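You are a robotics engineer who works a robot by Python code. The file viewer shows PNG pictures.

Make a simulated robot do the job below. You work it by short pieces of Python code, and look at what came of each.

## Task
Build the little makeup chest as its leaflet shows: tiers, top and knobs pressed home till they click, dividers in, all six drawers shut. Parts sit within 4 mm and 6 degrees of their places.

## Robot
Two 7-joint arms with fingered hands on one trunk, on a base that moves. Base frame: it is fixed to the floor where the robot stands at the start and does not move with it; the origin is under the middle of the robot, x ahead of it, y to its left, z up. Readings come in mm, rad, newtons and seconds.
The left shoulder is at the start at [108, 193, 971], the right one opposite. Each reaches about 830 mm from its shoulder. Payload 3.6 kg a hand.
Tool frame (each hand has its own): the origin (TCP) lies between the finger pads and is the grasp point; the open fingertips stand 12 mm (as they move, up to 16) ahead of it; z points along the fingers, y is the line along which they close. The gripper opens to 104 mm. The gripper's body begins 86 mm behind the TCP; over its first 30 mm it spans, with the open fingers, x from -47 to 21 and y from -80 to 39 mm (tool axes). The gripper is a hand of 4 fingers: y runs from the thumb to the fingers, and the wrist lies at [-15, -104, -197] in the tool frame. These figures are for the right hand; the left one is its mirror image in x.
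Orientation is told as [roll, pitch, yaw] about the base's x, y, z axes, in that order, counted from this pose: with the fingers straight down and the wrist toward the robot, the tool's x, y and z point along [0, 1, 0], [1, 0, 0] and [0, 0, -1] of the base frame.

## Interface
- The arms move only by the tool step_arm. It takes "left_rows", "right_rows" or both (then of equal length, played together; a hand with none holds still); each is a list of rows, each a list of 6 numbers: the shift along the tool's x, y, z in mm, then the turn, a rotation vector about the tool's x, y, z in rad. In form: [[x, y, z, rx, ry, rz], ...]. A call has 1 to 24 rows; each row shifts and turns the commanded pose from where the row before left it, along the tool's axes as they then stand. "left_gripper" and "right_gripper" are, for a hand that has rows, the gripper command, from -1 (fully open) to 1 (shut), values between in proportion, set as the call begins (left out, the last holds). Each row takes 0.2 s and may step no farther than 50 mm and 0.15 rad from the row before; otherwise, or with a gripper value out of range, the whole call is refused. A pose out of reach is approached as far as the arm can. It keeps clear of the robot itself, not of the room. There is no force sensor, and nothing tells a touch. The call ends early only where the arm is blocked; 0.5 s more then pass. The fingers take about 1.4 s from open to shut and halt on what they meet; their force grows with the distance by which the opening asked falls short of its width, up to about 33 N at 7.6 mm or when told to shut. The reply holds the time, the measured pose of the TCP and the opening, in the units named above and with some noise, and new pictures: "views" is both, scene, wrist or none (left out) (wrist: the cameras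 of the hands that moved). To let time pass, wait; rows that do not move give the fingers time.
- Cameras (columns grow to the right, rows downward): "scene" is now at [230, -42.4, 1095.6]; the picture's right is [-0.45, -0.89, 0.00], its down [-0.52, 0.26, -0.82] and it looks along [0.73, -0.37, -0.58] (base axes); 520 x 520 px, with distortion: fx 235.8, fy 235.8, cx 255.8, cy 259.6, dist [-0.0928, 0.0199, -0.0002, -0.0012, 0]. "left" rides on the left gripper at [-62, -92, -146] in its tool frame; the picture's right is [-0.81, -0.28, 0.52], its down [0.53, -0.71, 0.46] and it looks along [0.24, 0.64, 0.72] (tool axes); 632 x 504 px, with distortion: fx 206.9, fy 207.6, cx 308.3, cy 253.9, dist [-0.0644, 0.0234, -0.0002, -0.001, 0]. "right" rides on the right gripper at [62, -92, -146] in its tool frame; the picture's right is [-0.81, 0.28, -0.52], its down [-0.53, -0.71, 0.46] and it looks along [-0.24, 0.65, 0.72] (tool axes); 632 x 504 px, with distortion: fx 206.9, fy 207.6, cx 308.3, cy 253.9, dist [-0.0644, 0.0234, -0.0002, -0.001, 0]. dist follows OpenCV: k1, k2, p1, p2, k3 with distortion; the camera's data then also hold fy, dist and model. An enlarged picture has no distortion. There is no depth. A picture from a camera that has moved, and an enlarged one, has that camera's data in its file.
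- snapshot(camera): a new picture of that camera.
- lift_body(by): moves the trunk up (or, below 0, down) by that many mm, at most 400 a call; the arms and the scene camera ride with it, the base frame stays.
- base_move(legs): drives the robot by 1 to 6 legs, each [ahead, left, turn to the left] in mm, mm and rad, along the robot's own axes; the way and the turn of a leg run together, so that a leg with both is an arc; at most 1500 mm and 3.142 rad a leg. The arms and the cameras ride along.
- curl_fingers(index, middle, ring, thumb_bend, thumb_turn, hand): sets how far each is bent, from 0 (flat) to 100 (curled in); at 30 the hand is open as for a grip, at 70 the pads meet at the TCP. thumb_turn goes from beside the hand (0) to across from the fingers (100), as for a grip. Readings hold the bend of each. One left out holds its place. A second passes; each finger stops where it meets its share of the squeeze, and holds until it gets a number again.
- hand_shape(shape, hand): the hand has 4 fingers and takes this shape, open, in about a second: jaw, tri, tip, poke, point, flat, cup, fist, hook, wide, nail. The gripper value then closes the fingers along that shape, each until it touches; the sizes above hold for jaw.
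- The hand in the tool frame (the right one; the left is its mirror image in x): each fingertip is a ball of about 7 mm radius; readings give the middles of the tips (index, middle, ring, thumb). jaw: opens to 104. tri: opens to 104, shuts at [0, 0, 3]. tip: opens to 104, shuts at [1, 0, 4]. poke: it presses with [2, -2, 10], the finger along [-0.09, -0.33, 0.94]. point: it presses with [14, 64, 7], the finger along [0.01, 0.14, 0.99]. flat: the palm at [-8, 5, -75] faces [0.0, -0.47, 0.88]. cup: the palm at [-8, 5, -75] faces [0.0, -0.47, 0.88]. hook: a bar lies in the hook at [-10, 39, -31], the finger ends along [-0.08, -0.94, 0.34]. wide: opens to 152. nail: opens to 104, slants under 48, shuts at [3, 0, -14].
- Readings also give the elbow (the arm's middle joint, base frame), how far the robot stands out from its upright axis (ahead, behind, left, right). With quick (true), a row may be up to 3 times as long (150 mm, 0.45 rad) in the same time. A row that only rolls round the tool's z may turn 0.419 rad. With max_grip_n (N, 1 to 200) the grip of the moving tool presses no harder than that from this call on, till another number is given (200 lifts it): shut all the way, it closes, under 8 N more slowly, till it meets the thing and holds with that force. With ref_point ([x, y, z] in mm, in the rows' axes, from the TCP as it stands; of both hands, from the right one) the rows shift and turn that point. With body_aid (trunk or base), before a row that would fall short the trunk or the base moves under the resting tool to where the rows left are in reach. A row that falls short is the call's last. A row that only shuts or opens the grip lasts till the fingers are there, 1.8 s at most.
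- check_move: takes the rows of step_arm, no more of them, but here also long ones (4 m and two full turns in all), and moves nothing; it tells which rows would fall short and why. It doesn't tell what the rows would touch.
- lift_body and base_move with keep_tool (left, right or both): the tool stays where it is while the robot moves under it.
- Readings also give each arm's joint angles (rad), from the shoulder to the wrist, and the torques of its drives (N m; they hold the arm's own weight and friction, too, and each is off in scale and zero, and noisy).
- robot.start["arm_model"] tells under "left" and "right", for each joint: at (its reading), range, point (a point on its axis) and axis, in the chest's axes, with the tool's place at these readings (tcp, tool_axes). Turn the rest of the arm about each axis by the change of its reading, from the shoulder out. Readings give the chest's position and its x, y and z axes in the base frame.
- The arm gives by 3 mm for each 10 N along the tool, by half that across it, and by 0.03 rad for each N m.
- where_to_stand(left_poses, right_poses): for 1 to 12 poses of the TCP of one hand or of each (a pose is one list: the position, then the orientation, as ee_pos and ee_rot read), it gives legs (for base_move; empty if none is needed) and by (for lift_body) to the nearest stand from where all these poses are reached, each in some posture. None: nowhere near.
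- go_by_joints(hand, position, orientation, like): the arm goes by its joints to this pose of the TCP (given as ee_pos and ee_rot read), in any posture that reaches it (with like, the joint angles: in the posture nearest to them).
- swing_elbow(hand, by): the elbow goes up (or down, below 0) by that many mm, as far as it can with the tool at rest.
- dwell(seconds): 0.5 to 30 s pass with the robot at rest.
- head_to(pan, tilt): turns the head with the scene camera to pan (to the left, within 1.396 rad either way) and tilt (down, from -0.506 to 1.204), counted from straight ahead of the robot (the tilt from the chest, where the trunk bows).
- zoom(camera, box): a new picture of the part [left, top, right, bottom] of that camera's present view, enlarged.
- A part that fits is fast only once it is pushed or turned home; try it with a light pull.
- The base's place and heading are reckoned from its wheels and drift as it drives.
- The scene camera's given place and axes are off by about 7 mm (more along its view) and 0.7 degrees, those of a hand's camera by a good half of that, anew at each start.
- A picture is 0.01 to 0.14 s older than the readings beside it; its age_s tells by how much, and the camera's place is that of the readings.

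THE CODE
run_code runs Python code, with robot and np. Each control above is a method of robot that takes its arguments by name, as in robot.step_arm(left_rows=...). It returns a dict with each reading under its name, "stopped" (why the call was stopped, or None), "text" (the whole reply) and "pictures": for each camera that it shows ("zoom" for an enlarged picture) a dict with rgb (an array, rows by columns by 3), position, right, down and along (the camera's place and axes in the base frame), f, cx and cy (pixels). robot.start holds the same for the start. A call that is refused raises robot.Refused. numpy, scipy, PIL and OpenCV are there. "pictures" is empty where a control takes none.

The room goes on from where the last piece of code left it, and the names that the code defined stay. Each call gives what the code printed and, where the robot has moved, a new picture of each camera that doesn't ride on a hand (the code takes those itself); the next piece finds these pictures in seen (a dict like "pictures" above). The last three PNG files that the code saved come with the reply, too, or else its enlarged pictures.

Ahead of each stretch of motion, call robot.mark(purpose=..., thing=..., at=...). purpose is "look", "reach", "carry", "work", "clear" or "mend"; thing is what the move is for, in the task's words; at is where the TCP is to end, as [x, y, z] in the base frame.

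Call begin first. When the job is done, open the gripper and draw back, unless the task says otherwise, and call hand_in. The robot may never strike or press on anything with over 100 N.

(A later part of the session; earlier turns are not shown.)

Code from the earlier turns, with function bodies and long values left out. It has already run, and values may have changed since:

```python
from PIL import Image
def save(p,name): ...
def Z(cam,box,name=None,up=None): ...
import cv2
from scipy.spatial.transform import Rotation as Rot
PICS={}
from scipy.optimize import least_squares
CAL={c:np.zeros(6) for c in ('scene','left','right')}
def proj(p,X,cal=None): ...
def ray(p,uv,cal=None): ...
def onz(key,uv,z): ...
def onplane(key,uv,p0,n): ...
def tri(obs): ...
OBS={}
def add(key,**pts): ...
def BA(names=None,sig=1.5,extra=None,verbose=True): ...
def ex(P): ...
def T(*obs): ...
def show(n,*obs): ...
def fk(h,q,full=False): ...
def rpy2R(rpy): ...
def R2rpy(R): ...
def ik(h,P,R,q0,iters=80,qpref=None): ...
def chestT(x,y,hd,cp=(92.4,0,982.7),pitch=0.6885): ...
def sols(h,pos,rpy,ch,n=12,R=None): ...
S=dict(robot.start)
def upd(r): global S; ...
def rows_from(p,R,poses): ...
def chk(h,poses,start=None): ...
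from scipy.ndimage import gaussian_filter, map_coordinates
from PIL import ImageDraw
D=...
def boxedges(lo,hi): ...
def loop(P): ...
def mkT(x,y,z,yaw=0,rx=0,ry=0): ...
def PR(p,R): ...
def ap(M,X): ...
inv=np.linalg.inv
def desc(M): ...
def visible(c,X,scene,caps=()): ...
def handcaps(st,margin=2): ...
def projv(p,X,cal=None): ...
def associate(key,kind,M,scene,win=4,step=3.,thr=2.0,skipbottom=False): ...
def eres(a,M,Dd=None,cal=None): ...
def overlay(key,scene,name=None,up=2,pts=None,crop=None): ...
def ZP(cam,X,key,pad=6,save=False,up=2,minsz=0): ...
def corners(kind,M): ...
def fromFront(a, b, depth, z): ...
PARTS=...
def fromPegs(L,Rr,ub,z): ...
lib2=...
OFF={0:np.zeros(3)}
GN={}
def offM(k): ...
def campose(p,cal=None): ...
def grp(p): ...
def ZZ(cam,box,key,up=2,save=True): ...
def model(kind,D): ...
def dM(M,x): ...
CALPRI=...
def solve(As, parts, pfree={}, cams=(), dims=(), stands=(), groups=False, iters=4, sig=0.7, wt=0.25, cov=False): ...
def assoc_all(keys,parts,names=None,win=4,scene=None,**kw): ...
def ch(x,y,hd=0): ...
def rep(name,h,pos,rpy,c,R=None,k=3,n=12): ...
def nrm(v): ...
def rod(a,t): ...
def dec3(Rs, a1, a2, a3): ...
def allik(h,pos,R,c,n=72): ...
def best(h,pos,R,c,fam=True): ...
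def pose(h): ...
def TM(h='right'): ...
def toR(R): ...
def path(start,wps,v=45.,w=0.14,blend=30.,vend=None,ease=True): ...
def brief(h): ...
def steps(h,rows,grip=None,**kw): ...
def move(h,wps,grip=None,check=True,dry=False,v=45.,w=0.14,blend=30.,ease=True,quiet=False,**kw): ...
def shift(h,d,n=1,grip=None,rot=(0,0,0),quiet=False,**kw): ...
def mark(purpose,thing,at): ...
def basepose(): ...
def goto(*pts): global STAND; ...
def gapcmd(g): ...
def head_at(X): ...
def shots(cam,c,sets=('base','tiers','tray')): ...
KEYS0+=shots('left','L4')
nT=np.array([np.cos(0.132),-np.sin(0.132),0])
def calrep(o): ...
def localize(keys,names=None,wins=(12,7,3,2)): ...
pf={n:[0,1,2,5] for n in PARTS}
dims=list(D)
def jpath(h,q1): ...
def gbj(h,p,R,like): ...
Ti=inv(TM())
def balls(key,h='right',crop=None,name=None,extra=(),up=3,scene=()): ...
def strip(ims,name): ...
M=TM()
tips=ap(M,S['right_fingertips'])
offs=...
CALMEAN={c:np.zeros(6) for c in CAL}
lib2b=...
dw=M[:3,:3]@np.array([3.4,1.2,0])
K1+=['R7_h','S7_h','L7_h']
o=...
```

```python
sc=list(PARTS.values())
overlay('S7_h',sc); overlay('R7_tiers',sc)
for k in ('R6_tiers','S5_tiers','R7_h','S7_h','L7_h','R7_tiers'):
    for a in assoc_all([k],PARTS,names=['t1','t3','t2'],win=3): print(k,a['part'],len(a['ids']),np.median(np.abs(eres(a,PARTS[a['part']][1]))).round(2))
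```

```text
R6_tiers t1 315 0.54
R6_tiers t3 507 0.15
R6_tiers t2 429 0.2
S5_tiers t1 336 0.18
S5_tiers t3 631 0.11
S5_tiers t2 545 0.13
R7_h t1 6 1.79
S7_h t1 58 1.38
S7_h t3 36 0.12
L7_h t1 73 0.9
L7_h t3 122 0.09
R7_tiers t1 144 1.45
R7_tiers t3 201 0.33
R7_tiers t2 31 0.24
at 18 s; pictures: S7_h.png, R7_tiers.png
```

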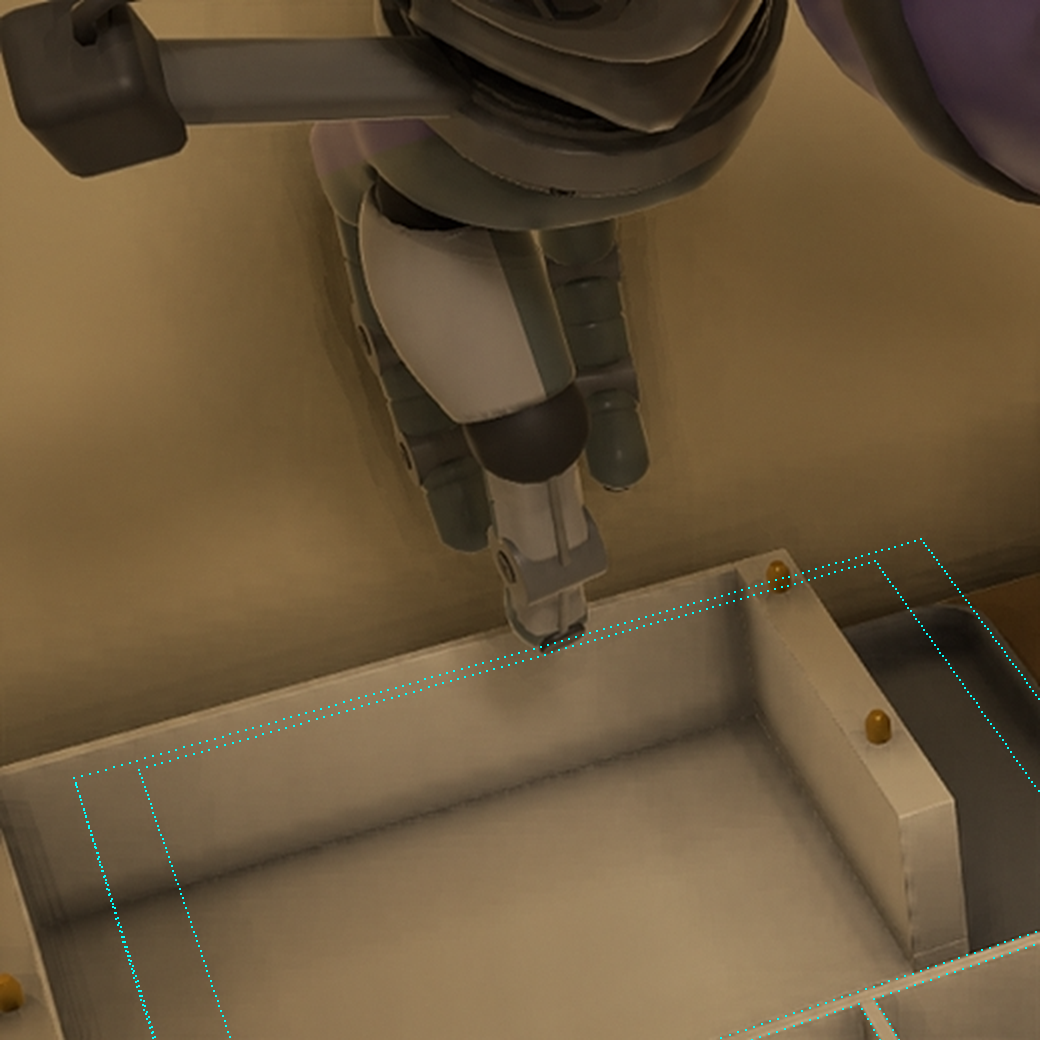

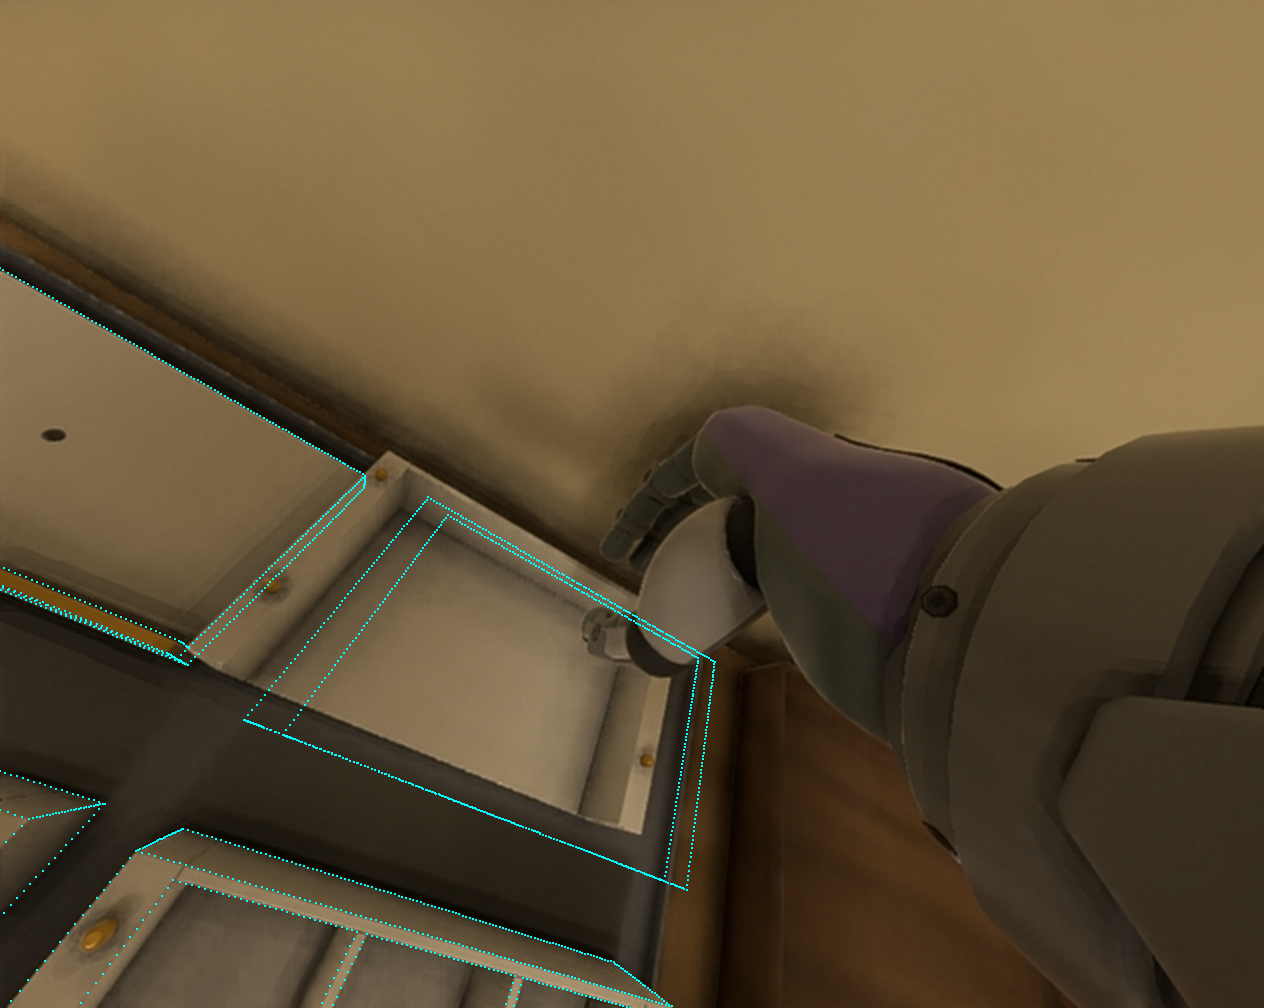

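```python
GONE={}   # picture key -> parts that are not at their mapped pose in it
def assoc_map(keys,win):
    As=[]
    for k in keys:
        nm=[n for n in MAP if n not in GONE.get(k,())]
        As+=assoc_all([k],{n:MAP[n] for n in nm},win=win)
    return As
MAP=dict(PARTS)
for k in ('R7_h','S7_h','L7_h','R7_tiers'): GONE[k]=['t1']
As=assoc_map(KEYS0+K1,2)
o=solve(As,MAP,pf,cams=['scene','left','right'],dims=dims,stands=[1],groups=True,iters=2); print(o['n'],o['med'],o['inl']); calrep(o)
PARTS=dict(MAP)
def fitpart(name,keys,dofs=(0,1,5),wins=(10,6,3,2),show=True,**kw):
    for win in wins:
        As=assoc_all(keys,PARTS,names=[name],win=win,**kw)
        o=solve(As,PARTS,{name:list(dofs)},iters=2,sig=max(0.7,win/3))
    if show: print(name,desc(PARTS[name][1]),o['n'],round(o['med'],2),round(o['inl'],2),[(a['key'],len(a['ids']),round(float(np.median(np.abs(eres(a,PARTS[name][1])))),2)) for a in As])
    return o
X=onz('R7_tiers',(388,452),829.5); X0=ap(PARTS['t1'][1],[50,90,43.2]); print(X-X0)
PARTS['t1']=('t1',dM(PARTS['t1'][1],[X[0]-X0[0],X[1]-X0[1],0,0,0,0]))
ks=shots('scene','S8',('tiers','tray'))+shots('left','L8',('tiers','base'))+shots('right','R8',('tiers',))
for n in ('t1','t2','t3','top','p1','p2','g3','plate'):
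    old=PARTS[n][1].copy(); fitpart(n,ks,wins=(6,3,2)); print('   moved',PARTS[n][1][:3,3]-MAP[n][1][:3,3])
overlay('S8_tiers',list(PARTS.values()))
```

```text
58067 0.15703116750322393 0.9330428642774726
scene [-8.99 -4.16  3.66] [-0.44 -0.42  0.18] [0.33 0.69 0.51 0.02 0.02 0.02]
left [ 5.1  -1.23  1.74] [-0.26 -0.08 -0.33] [0.49 0.48 0.63 0.02 0.02 0.02]
right [ 2.7  -3.13 -2.2 ] [-0.17 -0.28  0.31] [0.52 0.47 0.6  0.02 0.02 0.02]
[13.65 25.14 -0.04]
t1 p=[1020.75 -609.76  786.34] rpy(deg)=[ 0.    0.   -7.42] 1297 0.23 0.85 [('S8_tiers', 339, 0.24), ('S8_tray', 341, 0.42), ('L8_tiers', 285, 0.18), ('R8_tiers', 332, 0.12)]
   moved [14.97 25.8   0.  ]
t2 p=[ 902.14 -416.38  786.26] rpy(deg)=[ 0.    0.   -7.56] 1623 0.16 0.89 [('S8_tiers', 534, 0.1), ('S8_tray', 543, 0.31), ('L8_tiers', 514, 0.11), ('R8_tiers', 32, 0.81)]
   moved [0.43 0.04 0.  ]
t3 p=[ 875.08 -618.36  786.27] rpy(deg)=[ 0.    0.   -7.56] 2046 0.2 0.91 [('S8_tiers', 631, 0.15), ('S8_tray', 628, 0.33), ('L8_tiers', 581, 0.17), ('R8_tiers', 206, 0.23)]
   moved [ 0.23 -0.09  0.  ]
top p=[1043.48 -422.88  785.85] rpy(deg)=[  0.     0.   172.16] 1358 0.33 0.86 [('S8_tiers', 403, 0.21), ('S8_tray', 403, 0.4), ('L8_tiers', 404, 0.4), ('R8_tiers', 148, 0.36)]
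   moved [0.17 0.08 0.  ]
p1 p=[ 720.67 -362.72  786.22] rpy(deg)=[ 0.    0.   -7.27] 542 0.16 0.99 [('S8_tiers', 78, 0.1), ('S8_tray', 306, 0.16), ('L8_tiers', 158, 0.22)]
   moved [0.3  0.11 0.  ]
p2 p=[ 708.02 -461.91  786.18] rpy(deg)=[ 0.   0.  -7.2] 722 0.18 1.0 [('S8_tiers', 170, 0.09), ('S8_tray', 306, 0.22), ('L8_tiers', 246, 0.19)]
   moved [ 0.24 -0.03  0.  ]
g3 p=[ 697.13 -547.19  786.13] rpy(deg)=[ 0.    0.   -7.32] 587 0.17 0.94 [('S8_tiers', 248, 0.14), ('S8_tray', 263, 0.25), ('L8_tiers', 76, 0.13)]
   moved [ 0.23 -0.07  0.  ]
plate p=[ 608.61 -128.73  782.26] rpy(deg)=[ 0.    0.   -9.37] 193 0.43 0.85 [('L8_base', 193, 0.43)]
   moved [-0.13 -0.18  0.  ]
at 18 s; pictures: S8_tiers.png
```

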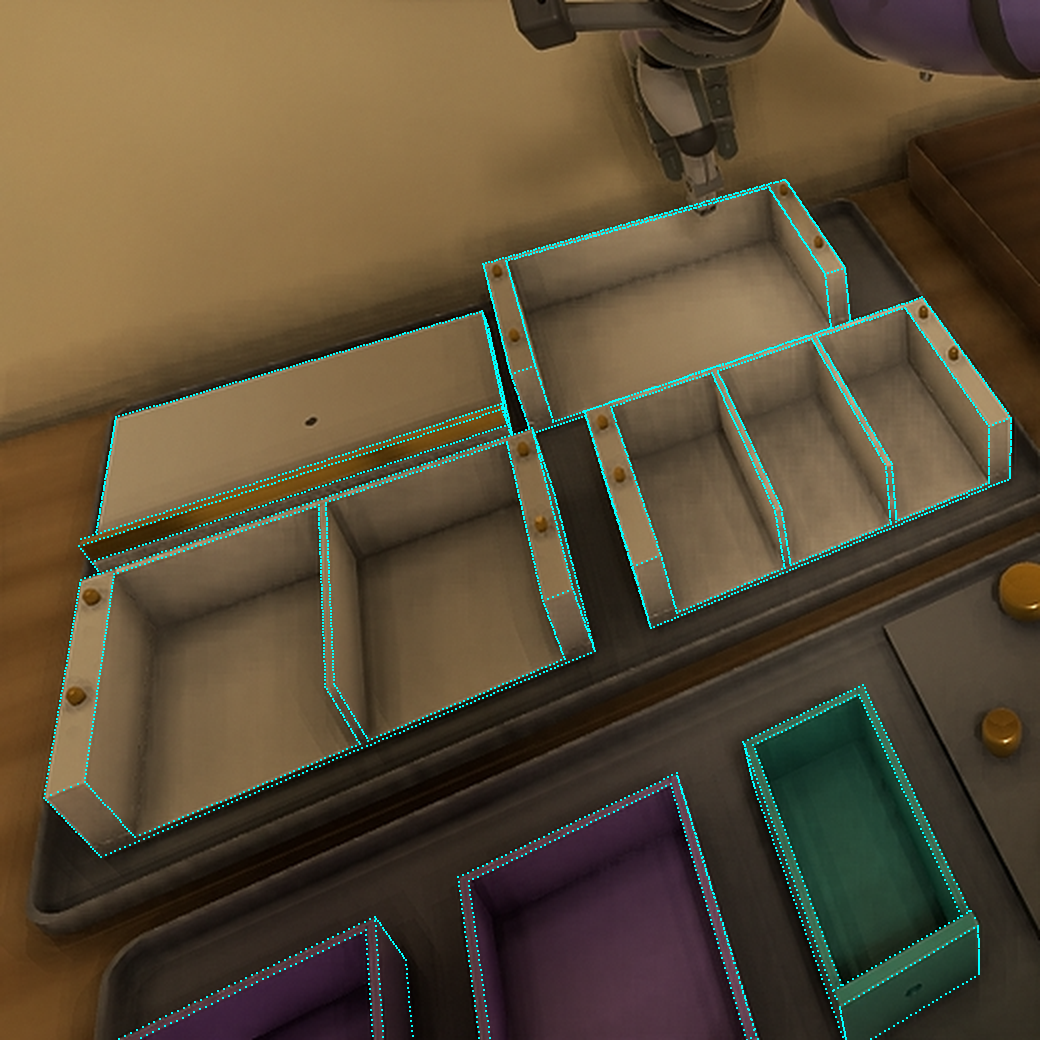

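```python
PARTS['plate']=MAP['plate']
vT=np.array([np.sin(0.132),np.cos(0.132),0])
for cam,k in (('scene','S8w'),('left','L8w'),('right','R8w')):
    ZP(cam,[nT*1185+vT*v+[0,0,z] for v in(-480,-150) for z in (860,1050)],k)
def wallimg(k,d,vs,zs):
    V,Zz=np.meshgrid(vs,zs); X=nT*d+V.reshape(-1,1)*vT+Zz.reshape(-1,1)*np.array([0,0,1.]); uv=projv(PICS[k],X)
    g=PICS[k]['rgb'].astype(np.float32).mean(2); im=map_coordinates(g,[uv[:,1],uv[:,0]],order=1,cval=np.nan).reshape(V.shape); return im
def bp(im):
    m=np.isfinite(im); l=np.log(np.where(m,im,1)); f=lambda s:gaussian_filter(l*m,s)/np.maximum(gaussian_filter(m*1.,s),1e-3); return np.where(m,f(2)-f(10),np.nan)
vs=np.arange(-400,-100,2.); zs=np.arange(1080,860,-2.); ims=[]
for k in ('S8w','L8w','R8w','R6','P2','L0'):
    b=bp(wallimg(k,1185,vs,zs)); ims.append(Image.fromarray(np.nan_to_num(np.clip(128+b*5000,0,255)).astype(np.uint8)).resize((300,220)).convert('RGB'))
strip(ims[:5],'a.png')
ZZ('right',[150,140,300,260],'a2')
```

```text
at 18 s; pictures: a.png, a2.png
```

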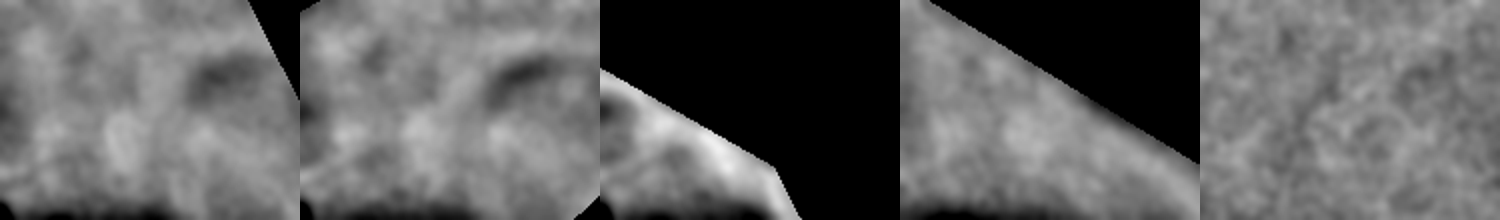

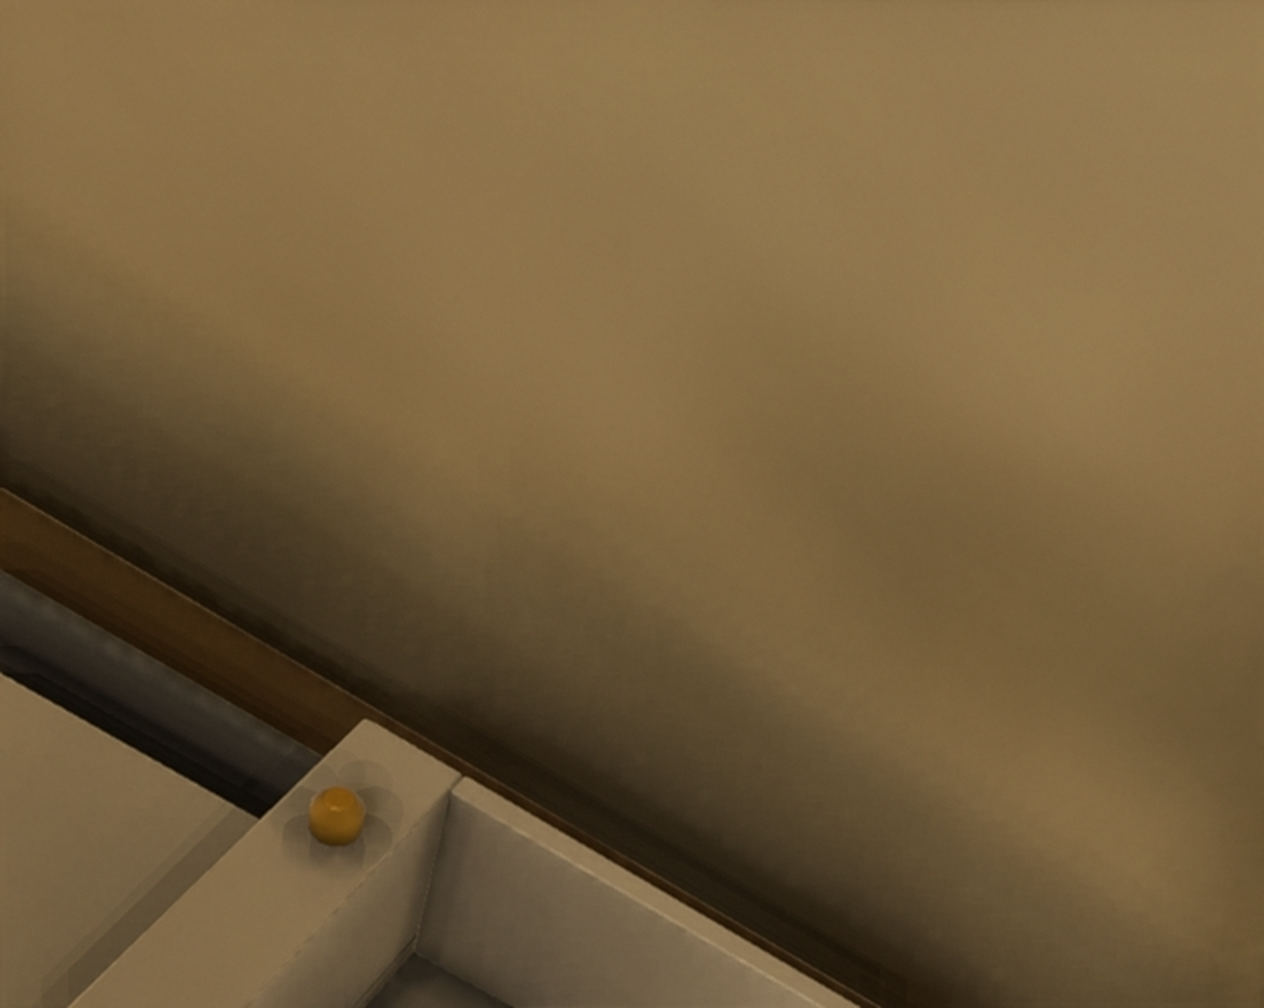

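```python
def sweep(k1,k2,v0,v1,z0,z1,ds=np.arange(1160,1225,4.)):
    vs=np.arange(v0,v1,2.); zs=np.arange(z1,z0,-2.); out=[]
    for d in ds:
        a=bp(wallimg(k1,d,vs,zs)); b=bp(wallimg(k2,d,vs,zs)); m=np.isfinite(a)&np.isfinite(b)
        out.append(np.corrcoef(a[m],b[m])[0,1] if m.sum()>200 else 0)
    print(k1,k2,ds[int(np.argmax(out))],np.round(out,2))
sweep('S8w','L8w',-380,-130,900,1080)
sweep('S8w','L8w',-380,-250,900,1080)
sweep('S8w','R6',-480,-200,880,1000)
sweep('L8w','R6',-480,-200,880,1000)
sweep('S8w','R8w',-460,-280,870,980)
print(onz('a2',(0,488),782.2)@nT,onz('a2',(360,715),782.2)@nT, ap(PARTS['t1'][1],[50,0,0])@nT)
```

```text
S8w L8w 1184.0 [0.85 0.87 0.9  0.92 0.94 0.95 0.96 0.95 0.94 0.93 0.9  0.87 0.84 0.79 0.75 0.71 0.67]
S8w L8w 1184.0 [0.86 0.89 0.91 0.93 0.95 0.96 0.97 0.96 0.95 0.94 0.91 0.88 0.85 0.82 0.78 0.74 0.71]
S8w R6 1160.0 [0.19 0.19 0.18 0.17 0.17 0.16 0.15 0.14 0.13 0.12 0.11 0.11 0.1  0.09 0.08 0.07 0.06]
L8w R6 1224.0 [0.35 0.36 0.38 0.42 0.46 0.5  0.54 0.56 0.57 0.58 0.59 0.59 0.59 0.6  0.61 0.63 0.64]
S8w R8w 1176.0 [0.09 0.11 0.12 0.13 0.13 0.13 0.12 0.12 0.12 0.11 0.11 0.1  0.1  0.09 0.08 0.07 0.06]
1171.9589145217833 1169.985344866326 1142.1213925804577
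at 18 s; pictures: none, as the robot has not moved
```

```python
Mt=PARTS['t1'][1]; yaw1=np.arctan2(Mt[1,0],Mt[0,0])
a=ap(Mt,[44,0,66]); b=ap(Mt,[44,0,30]); c=ap(Mt,[35.5,0,21])
mark('reach','bottom tier',c)
move('right',[(a,[0,-0.17,yaw1]),(b,[0,-0.17,yaw1])],grip=gapcmd(26),v=25,blend=8)
def look(tag,cams=('right','scene','left'),box=None,save=True,up=2):
    p,R=pose('right'); box=[p+R@np.array([x,y,z]) for x in(-45,30) for y in(-50,50) for z in(-70,50)] if box is None else box
    ks=[]
    for c_ in cams:
        k=c_[0].upper()+tag
        if ZP(c_,box,k,save=save,up=up) is not None: ks.append(k)
    return ks
print(S['right_fingertips'])
ks=look('9',save=False)
strip([balls(k,scene=[PARTS['t1']],up=2) for k in ks],'a.png')
```

```text
right t 19.7 p [1064.12 -614.8   817.  ] rpy [-0.11 -9.74 -7.61] gap 24.5 q [ 2.05  0.54 -1.71  1.15  0.83 -0.84  1.11] elb [673.2, -746.5, 1055.0] 
[[6.0, 19.3, 4.7], [-11.8, 20.5, 4.4], [-26.5, 21.1, -0.7], [-0.6, -21.1, 3.8]]
at 20 s; pictures: scene, a.png
```

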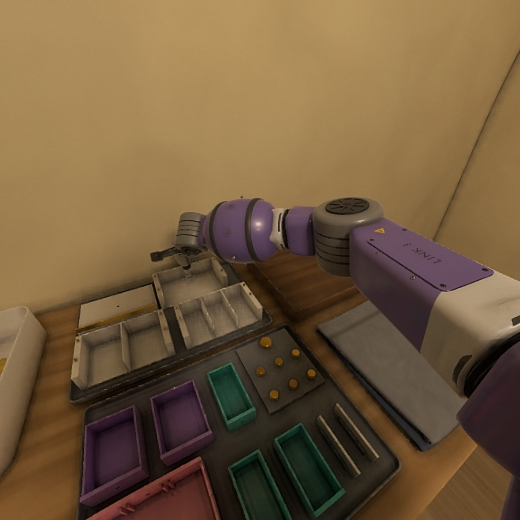

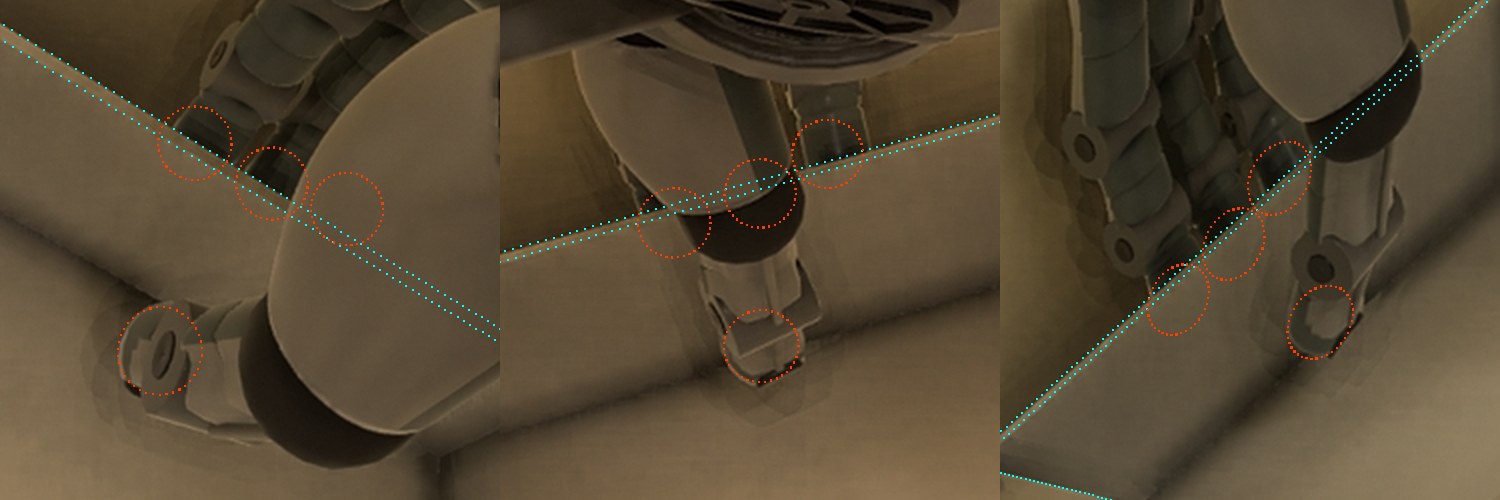

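```python
move('right',[(ap(Mt,[38,0,21]),[0,0,yaw1])],v=12,w=0.1)
u1=Mt[:3,0]
shift('right',u1*3,n=4,grip=1)
shift('right',[0,0,0],n=2)
print(S['right_fingertips'],S['right_bend'])
ks=look('10',box=corners(*PARTS['t1']),save=False)
PARTS['t1']=('t1',dM(Mt,list(-u1*5)+[0,0,0]))
fitpart('t1',ks,wins=(14,8,4,2))
fitpart('t1',ks,dofs=range(6),wins=(4,2))
print('in tool',desc(inv(TM())@PARTS['t1'][1]))
overlay('R10',[PARTS['t1']]); overlay('L10',[PARTS['t1']])
```

```text
right t 20.9 p [1059.32 -613.8   808.9 ] rpy [ 0.29 -0.34 -7.1 ] gap 25.6 q [ 2.04  0.46 -1.67  0.96  1.1  -0.9   0.84] elb [685.3, -723.5, 1053.3] 
right t 23.2 p [1060.22 -617.1   806.7 ] rpy [ 0.11 -0.11 -7.1 ] gap 4.1 q [ 2.04  0.45 -1.66  0.94  1.11 -0.9   0.82] elb [687.0, -721.8, 1053.4] 
right t 23.8 p [1060.32 -617.1   806.8 ] rpy [ 0.11 -0.23 -7.1 ] gap 4.1 q [ 2.04  0.45 -1.66  0.94  1.11 -0.9   0.82] elb [687.0, -721.8, 1053.4] 
[[9.1, 12.0, 2.6], [-10.4, 10.4, 3.1], [-26.9, 9.6, -0.3], [3.1, -1.2, 1.6]] [68.0, 69.0, 69.0, 74.0, 100.0]
t1 p=[1018.05 -607.1   786.34] rpy(deg)=[ 0.    0.   -9.17] 441 0.88 0.56 [('R10', 130, 0.92), ('S10', 161, 0.88), ('L10', 150, 0.87)]
t1 p=[1018.13 -606.64  786.66] rpy(deg)=[ 0.58 -0.14 -9.23] 485 0.85 0.58 [('R10', 141, 0.86), ('S10', 168, 0.87), ('L10', 176, 0.83)]
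in tool p=[  5.13 -43.24  19.98] rpy(deg)=[-179.54   -0.08   92.13]
at 24 s; pictures: scene, R10.png, L10.png
```

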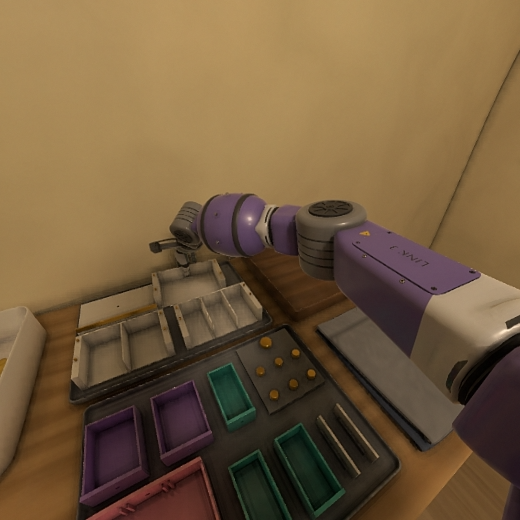

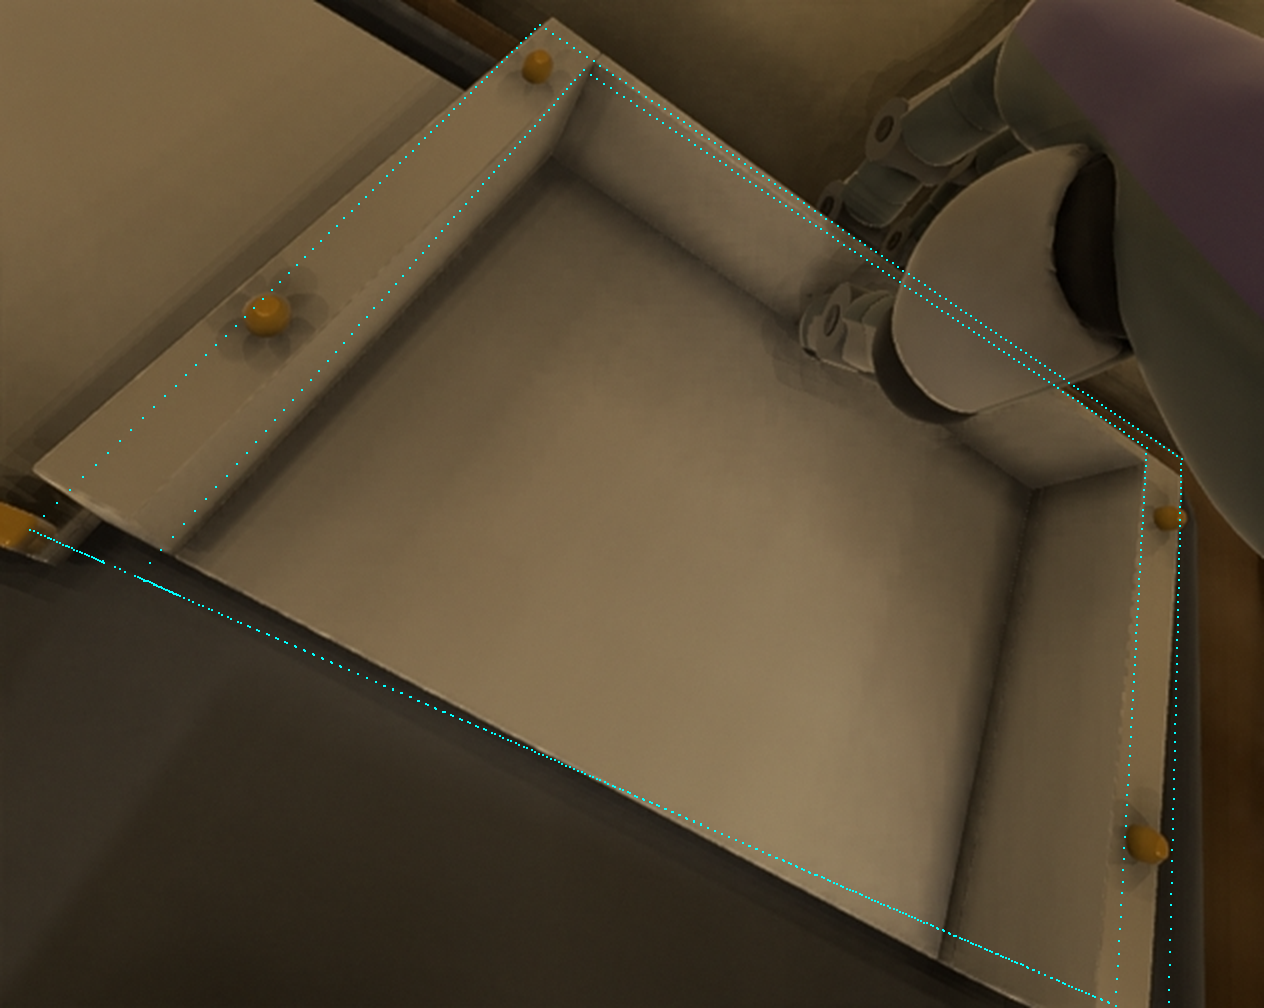

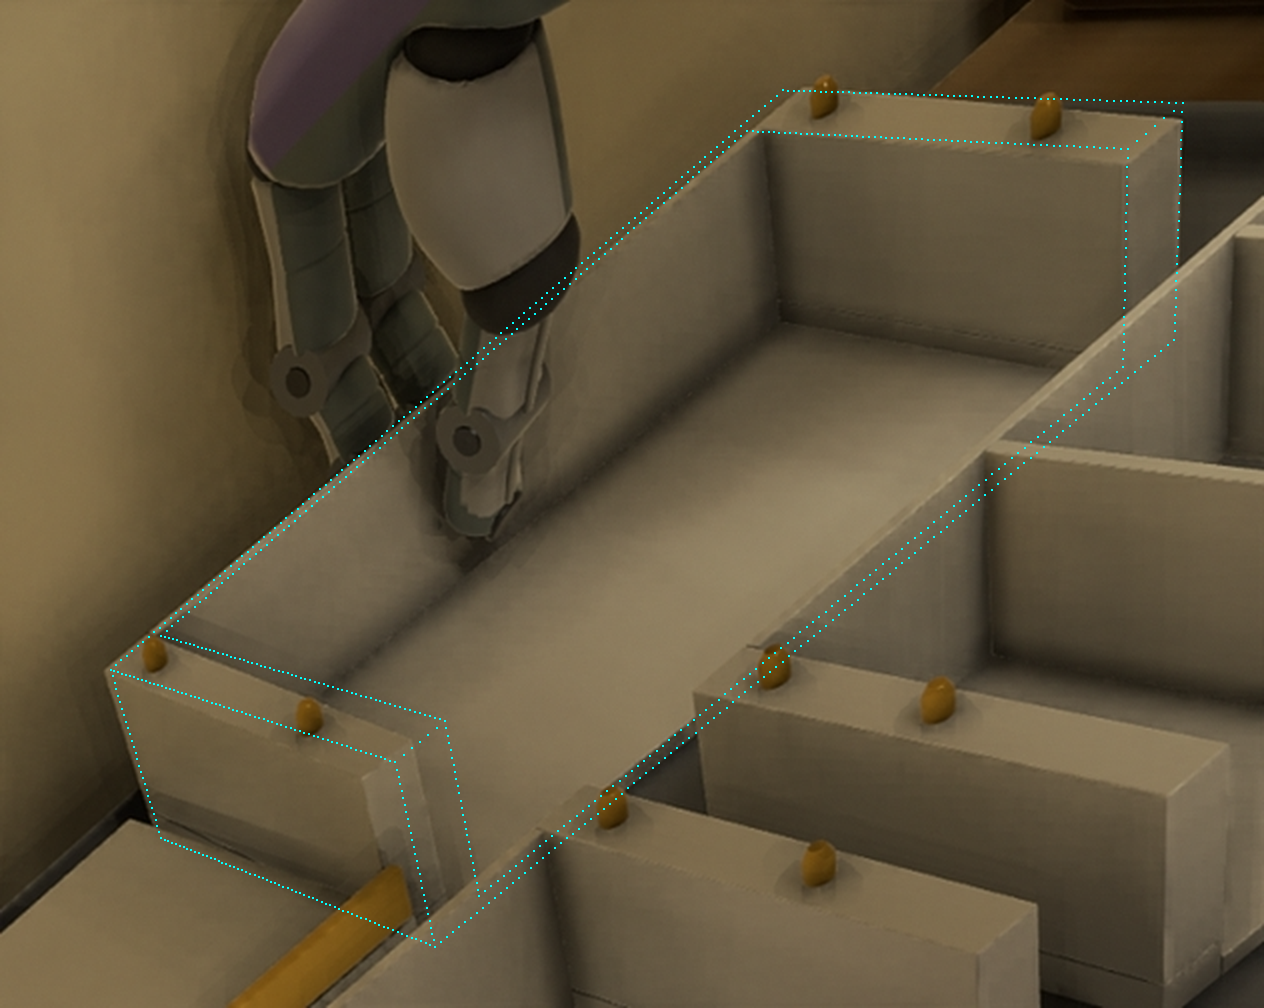

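```python
def fitpts(name,obs,dofs=range(6)):
    kind,M0=PARTS[name]; dofs=list(dofs)
    def f(x):
        d=np.zeros(6); d[dofs]=x; M=dM(M0,d); return np.concatenate([proj(PICS[k],ap(M,X))-uv for k,X,uv in obs])
    s=least_squares(f,np.zeros(len(dofs)),x_scale=[1 if i<3 else .01 for i in dofs]); d=np.zeros(6); d[dofs]=s.x; PARTS[name]=(kind,dM(M0,d)); print('pts',desc(PARTS[name][1]),np.round(s.fun,1))
for n in ('t1','t2','t3'):
    pp=[tri(OBS[n+c].items())[0] for c in ('BL','FL','BR','FR') if len(OBS[n+c])>1]; print(n,ap(inv(MAP[n][1]),pp).round(1).tolist())
print('plate',ap(inv(MAP['plate'][1]),[tri(OBS['b'+c].items())[0] for c in ('BL','FL','BR','FR')]).round(1).tolist())
ub,uf=36,-24
fitpts('t1',[('R10',[ub,84,50],(541,57)),('R10',[uf,84,50],(265,308)),('R10',[ub,-84,50],(1178,519)),('R10',[uf,-84,50],(1159,851)),
 ('L10',[ub,84,50],(153,637)),('L10',[uf,84,50],(310,700)),('L10',[ub,-84,50],(827,76)),('L10',[uf,-84,50],(1051,94))])
fitpart('t1',ks,dofs=range(6),wins=(4,3,2))
print('in tool',desc(inv(TM())@PARTS['t1'][1]))
fitpart('top',ks,wins=(6,3,2)); print(PARTS['top'][1][:3,3]-MAP['top'][1][:3,3])
print(ap(inv(PARTS['top'][1]),ap(PARTS['t1'][1],[[-50,90,0],[50,90,0]])))
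```

```text
t1 [[31.5, 85.3, 50.3], [-26.6, 84.8, 49.7], [31.1, -81.8, 50.1], [-27.7, -82.0, 49.8]]
t2 [[33.0, 84.0, 50.0], [-14.1, 83.9, 49.8], [34.3, -83.3, 49.1], [-14.2, -83.0, 50.0]]
t3 [[33.5, 84.8, 49.8], [-1.6, 84.7, 49.5], [34.8, -83.2, 49.5]]
plate [[35.7, 83.6, 23.1], [-36.2, 83.7, 23.1], [35.1, -84.3, 23.3], [-36.7, -84.0, 23.5]]
pts p=[1017.74 -604.8   785.6 ] rpy(deg)=[  0.27  -0.08 -12.25] [ 1.6  0.4  0.4  2.9  6.   0.7  5.4  2.5 -2.   0.5 -2.6 -0.8 -2.5  4.4 -2.4  4.8]
t1 p=[1018.18 -604.66  786.44] rpy(deg)=[ -0.05   0.04 -12.32] 819 0.24 0.93 [('R10', 275, 0.22), ('S10', 282, 0.22), ('L10', 262, 0.3)]
in tool p=[  7.1  -43.44  20.2 ] rpy(deg)=[179.82  -0.26  95.22]
top p=[1043.22 -422.88  785.85] rpy(deg)=[  0.     0.   172.11] 176 0.28 0.91 [('R10', 30, 0.27), ('S10', 64, 0.26), ('L10', 82, 0.31)]
[-0.1   0.08  0.  ]
[[ 42.76  89.9    0.55]
 [-56.94  97.63   0.48]]
at 24 s; pictures: none, as the robot has not moved
```

```python
G=inv(TM())@PARTS['t1'][1]
p,R=pose('right')
mark('carry','bottom tier',[655,-137,830])
move('right',[(p+[-2,-3,10],R),(p+[-20,-3,85],R)],v=25,blend=5)
def held(name,tag,G,cams=('right','scene','left'),wins=(12,7,4,2),search=True,pivot=None):
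    kind=PARTS[name][0]; M=TM()@G; PARTS[name]=(kind,M)
    C=corners(kind,M); box=np.vstack([C+[0,0,8],C-[0,0,12]])
    ks=look(tag,cams,box=box,save=False)
    if search:
        piv=TM()[:3,3] if pivot is None else pivot; res=[]
        for ax,angs in ((1,np.radians([-16,-12,-8,-4,0,4])),):
            for a_ in angs:
                Rr=rod(M[:3,ax],a_); M2=PR(piv+Rr@(M[:3,3]-piv),Rr@M[:3,:3]); PARTS[name]=(kind,M2)
                o=fitpart(name,ks,dofs=range(6),wins=(10,5,2),show=False); res.append((o['n']*o['inl'],PARTS[name][1]))
        print([int(r[0]) for r in res]); PARTS[name]=(kind,max(res,key=lambda r:r[0])[1]); wins=(3,2)
    fitpart(name,ks,dofs=range(6),wins=wins)
    G=inv(TM())@PARTS[name][1]; print('in tool',desc(G)); return G,ks
G,ks=held('t1','11',G)
print(S['right_fingertips'])
overlay('R11',[PARTS['t1']],up=1); overlay('L11',[PARTS['t1']],up=1)
```

```text
right t 25.3 p [1040.61 -618.56  893.2 ] rpy [ 0.11 -0.23 -7.1 ] gap 4.1 q [ 2.18  0.56 -1.63  1.15  1.14 -1.07  0.85] elb [676.2, -752.0, 1097.4] 
[260, 311, 313, 306, 251, 230]
t1 p=[1002.08 -607.06  867.  ] rpy(deg)=[  0.82  -6.38 -14.05] 609 0.72 0.61 [('R11', 95, 1.03), ('S11', 241, 0.42), ('L11', 273, 0.78)]
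in tool p=[  6.6  -39.76  26.05] rpy(deg)=[-179.32    6.17   96.94]
[[4.9, 12.6, 2.7], [-10.5, 9.6, 2.7], [-27.4, 6.1, -1.1], [2.6, -0.2, 0.6]]
at 25 s; pictures: scene, R11.png, L11.png
```

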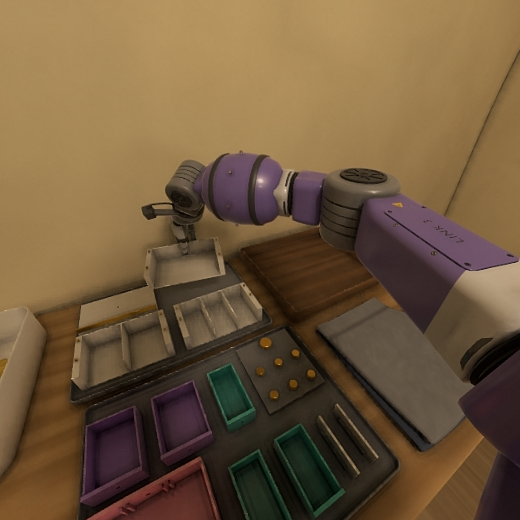

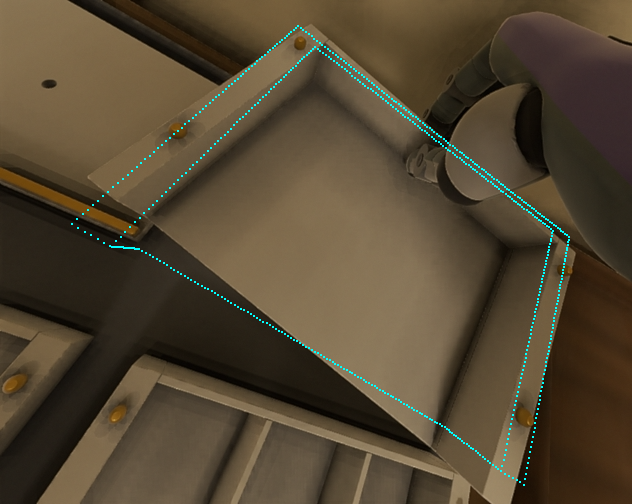

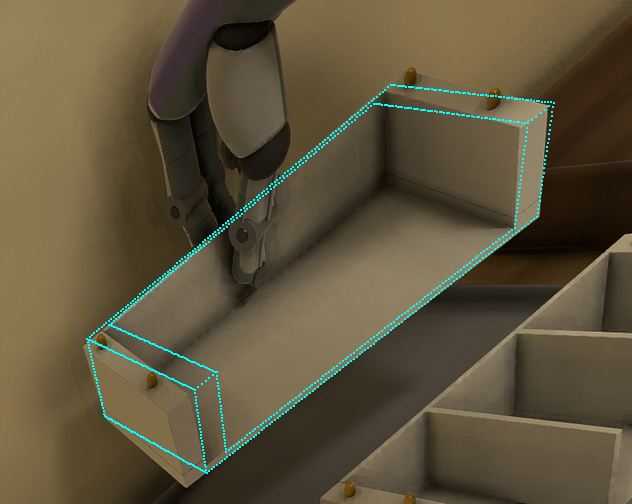

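```python
from scipy.ndimage import distance_transform_edt
def gridinit(name,ks,piv,rng_=((-14,14),(-14,14),(-14,14)),step=2.,top=6):
    kind,M=PARTS[name]; E,_=model(kind,D)
    X=np.concatenate([a+(b-a)*np.linspace(.05,.95,max(2,int(np.linalg.norm(b-a)/7)))[:,None] for a,b in E]); X=ap(M,X)
    g=np.stack(np.meshgrid(*[np.arange(a,b+.1,step) for a,b in rng_],indexing='ij'),-1).reshape(-1,3)
    Rs=Rot.from_rotvec(np.radians(g)@M[:3,:3].T).as_matrix(); sc=np.zeros(len(Rs))
    for k in ks:
        p=PICS[k]; c,_=campose(p); Y=X[visible(c,X,[(kind,M)],handcaps(p['st']))]
        if len(Y)==0: continue
        ed=cv2.Canny(cv2.GaussianBlur(p['rgb'],(0,0),1.0),14,30)>0; dt=distance_transform_edt(~ed)
        mmpx=np.linalg.norm(M[:3,3]-c)/p['f']; Z_=(np.einsum('nij,mj->nmi',Rs,Y-piv)+piv).reshape(-1,3); uv=projv(p,Z_)
        d=map_coordinates(dt,[uv[:,1],uv[:,0]],order=0,cval=99).reshape(len(Rs),-1)*mmpx; sc+=np.exp(-0.5*(d/1.3)**2).sum(1)
    res=[]
    for i in np.argsort(-sc)[:top]:
        PARTS[name]=(kind,PR(piv+Rs[i]@(M[:3,3]-piv),Rs[i]@M[:3,:3])); o=fitpart(name,ks,dofs=range(6),wins=(8,4,2),show=False); res.append((o['n']*o['inl'],PARTS[name][1],g[i]))
    PARTS[name]=(kind,max(res,key=lambda r:r[0])[1])
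def held(name,tag,G,cams=('right','scene','left'),search=14,dofs=range(6)):
    kind=PARTS[name][0]; M=TM()@G; PARTS[name]=(kind,M)
    C=corners(kind,M); box=np.vstack([C+[0,0,8],C-[0,0,8]])
    ks=look(tag,cams,box=box,save=False)
    if search: gridinit(name,ks,ap(TM(),[0,3,3]),((-search,search),)*3,step=max(1,search/7))
    fitpart(name,ks,dofs=dofs,wins=(4,2.5,2))
    G=inv(TM())@PARTS[name][1]; print('in tool',desc(G)); return G,ks
G,ks=held('t1','11',G)
overlay('R11',[PARTS['t1']],up=1); overlay('L11',[PARTS['t1']],up=1)
print(corners(*PARTS['t1'])[:,2].min())
```

```text
t1 p=[1002.83 -605.13  867.05] rpy(deg)=[ -2.92  -6.44 -20.46] 1087 0.25 0.91 [('R11', 280, 0.25), ('S11', 387, 0.28), ('L11', 420, 0.24)]
in tool p=[  8.61 -39.26  26.01] rpy(deg)=[176.92   6.25 103.34]
856.9058508912188
at 25 s; pictures: R11.png, L11.png
```

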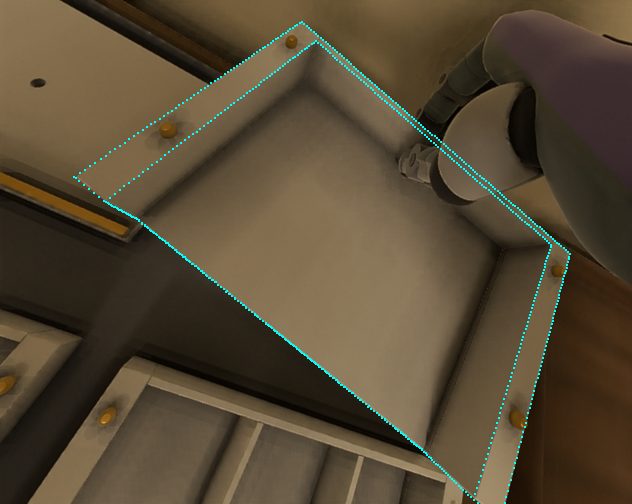

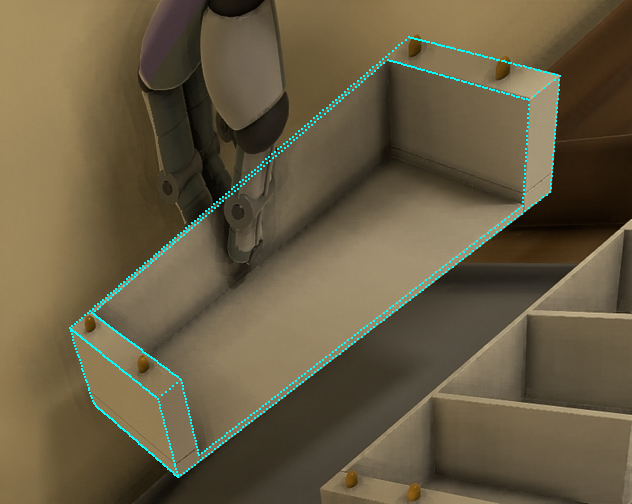

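```python
p,R=pose('right')
Mp=PARTS['plate'][1]; yawC=np.arctan2(Mp[1,0],Mp[0,0])
Tgoal=Mp@mkT(0,0,D['pH'])@inv(G); print(desc(Tgoal),np.degrees(R2rpy(Tgoal[:3,:3])))
B=(45,-205,0)
print(best('right',Tgoal[:3,3],Tgoal[:3,:3],ch(*B)),best('right',Tgoal[:3,3]+[0,0,50],Tgoal[:3,:3],ch(*B)))
move('right',[(p+[-70,70,30],Tgoal[:3,:3])],v=35,w=0.08)
goto(B)
head_at(Mp[:3,3]+[0,-60,30])
```

```text
p=[ 650.85 -136.1   820.05] rpy(deg)=[-174.63   -4.44   93.77] [4.46 5.35 4.19]
(np.float64(0.599181351056667), array([ 2.  ,  0.2 , -1.57,  1.4 ,  0.94, -1.24,  1.25]), array([ 437.04, -430.29, 1042.76])) (np.float64(0.6057023622277216), array([ 2.09,  0.2 , -1.54,  1.42,  1.03, -1.3 ,  1.23]), array([ 439.81, -432.34, 1072.28]))
right t 26.7 p [ 969.84 -548.53  922.7 ] rpy [4.41 5.61 4.19] gap 3.3 q [ 2.24  0.62 -1.59  1.43  1.3  -1.18  0.83] elb [663.8, -769.3, 1112.0] 
legs [[-269.35, 221.88, 0.0]] base [  48.58 -206.51    0.01] [41.6, -201.0, 0.006] None
at 31 s; pictures: scene
```

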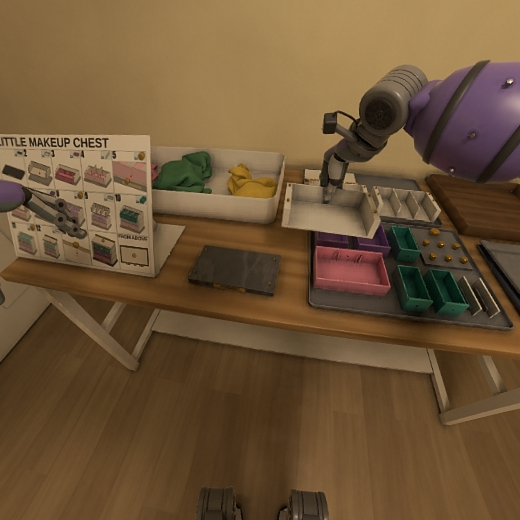

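```python
PARTS['t1']=('t1',TM()@G)
K2=shots('scene','S12',('base','tray'))+shots('left','L12',('base','tray'))+shots('right','R12',('base','tray'))
static=['plate','pink','g1','g2','g3','p1','p2','dv1','dv2']
localize(K2,names=static)
G,ks=held('t1','13',G)
print(S['right_fingertips'],S['right_finger_gap'])
fitpart('plate',K2,wins=(3,2))
overlay('S13',[PARTS['t1']],up=1); overlay('R13',[PARTS['t1']],up=1); overlay('S12_base',[PARTS['plate']],up=2)
```

```text
stand 2 [ 6.52 -2.8 ] -0.3621591291119331 3835 0.42 0.71 base [  46.95 -205.04    0.  ]
t1 p=[ 661.31 -320.4   902.02] rpy(deg)=[ 2.26  0.34 -6.75] 914 0.36 0.78 [('R13', 174, 0.85), ('S13', 435, 0.25), ('L13', 305, 0.75)]
in tool p=[  7.51 -39.89  27.68] rpy(deg)=[178.88   6.12 100.46]
[[6.0, 11.7, 3.0], [-9.8, 10.2, 3.2], [-26.4, 6.8, -0.2], [0.5, -1.8, 0.5]] 3.4
plate p=[ 608.74 -128.74  782.26] rpy(deg)=[ 0.    0.   -9.54] 709 0.46 0.81 [('S12_base', 303, 0.28), ('L12_base', 217, 0.66), ('L12_tray', 36, 0.89), ('R12_base', 153, 0.43)]
at 31 s; pictures: S13.png, R13.png, S12_base.png
```

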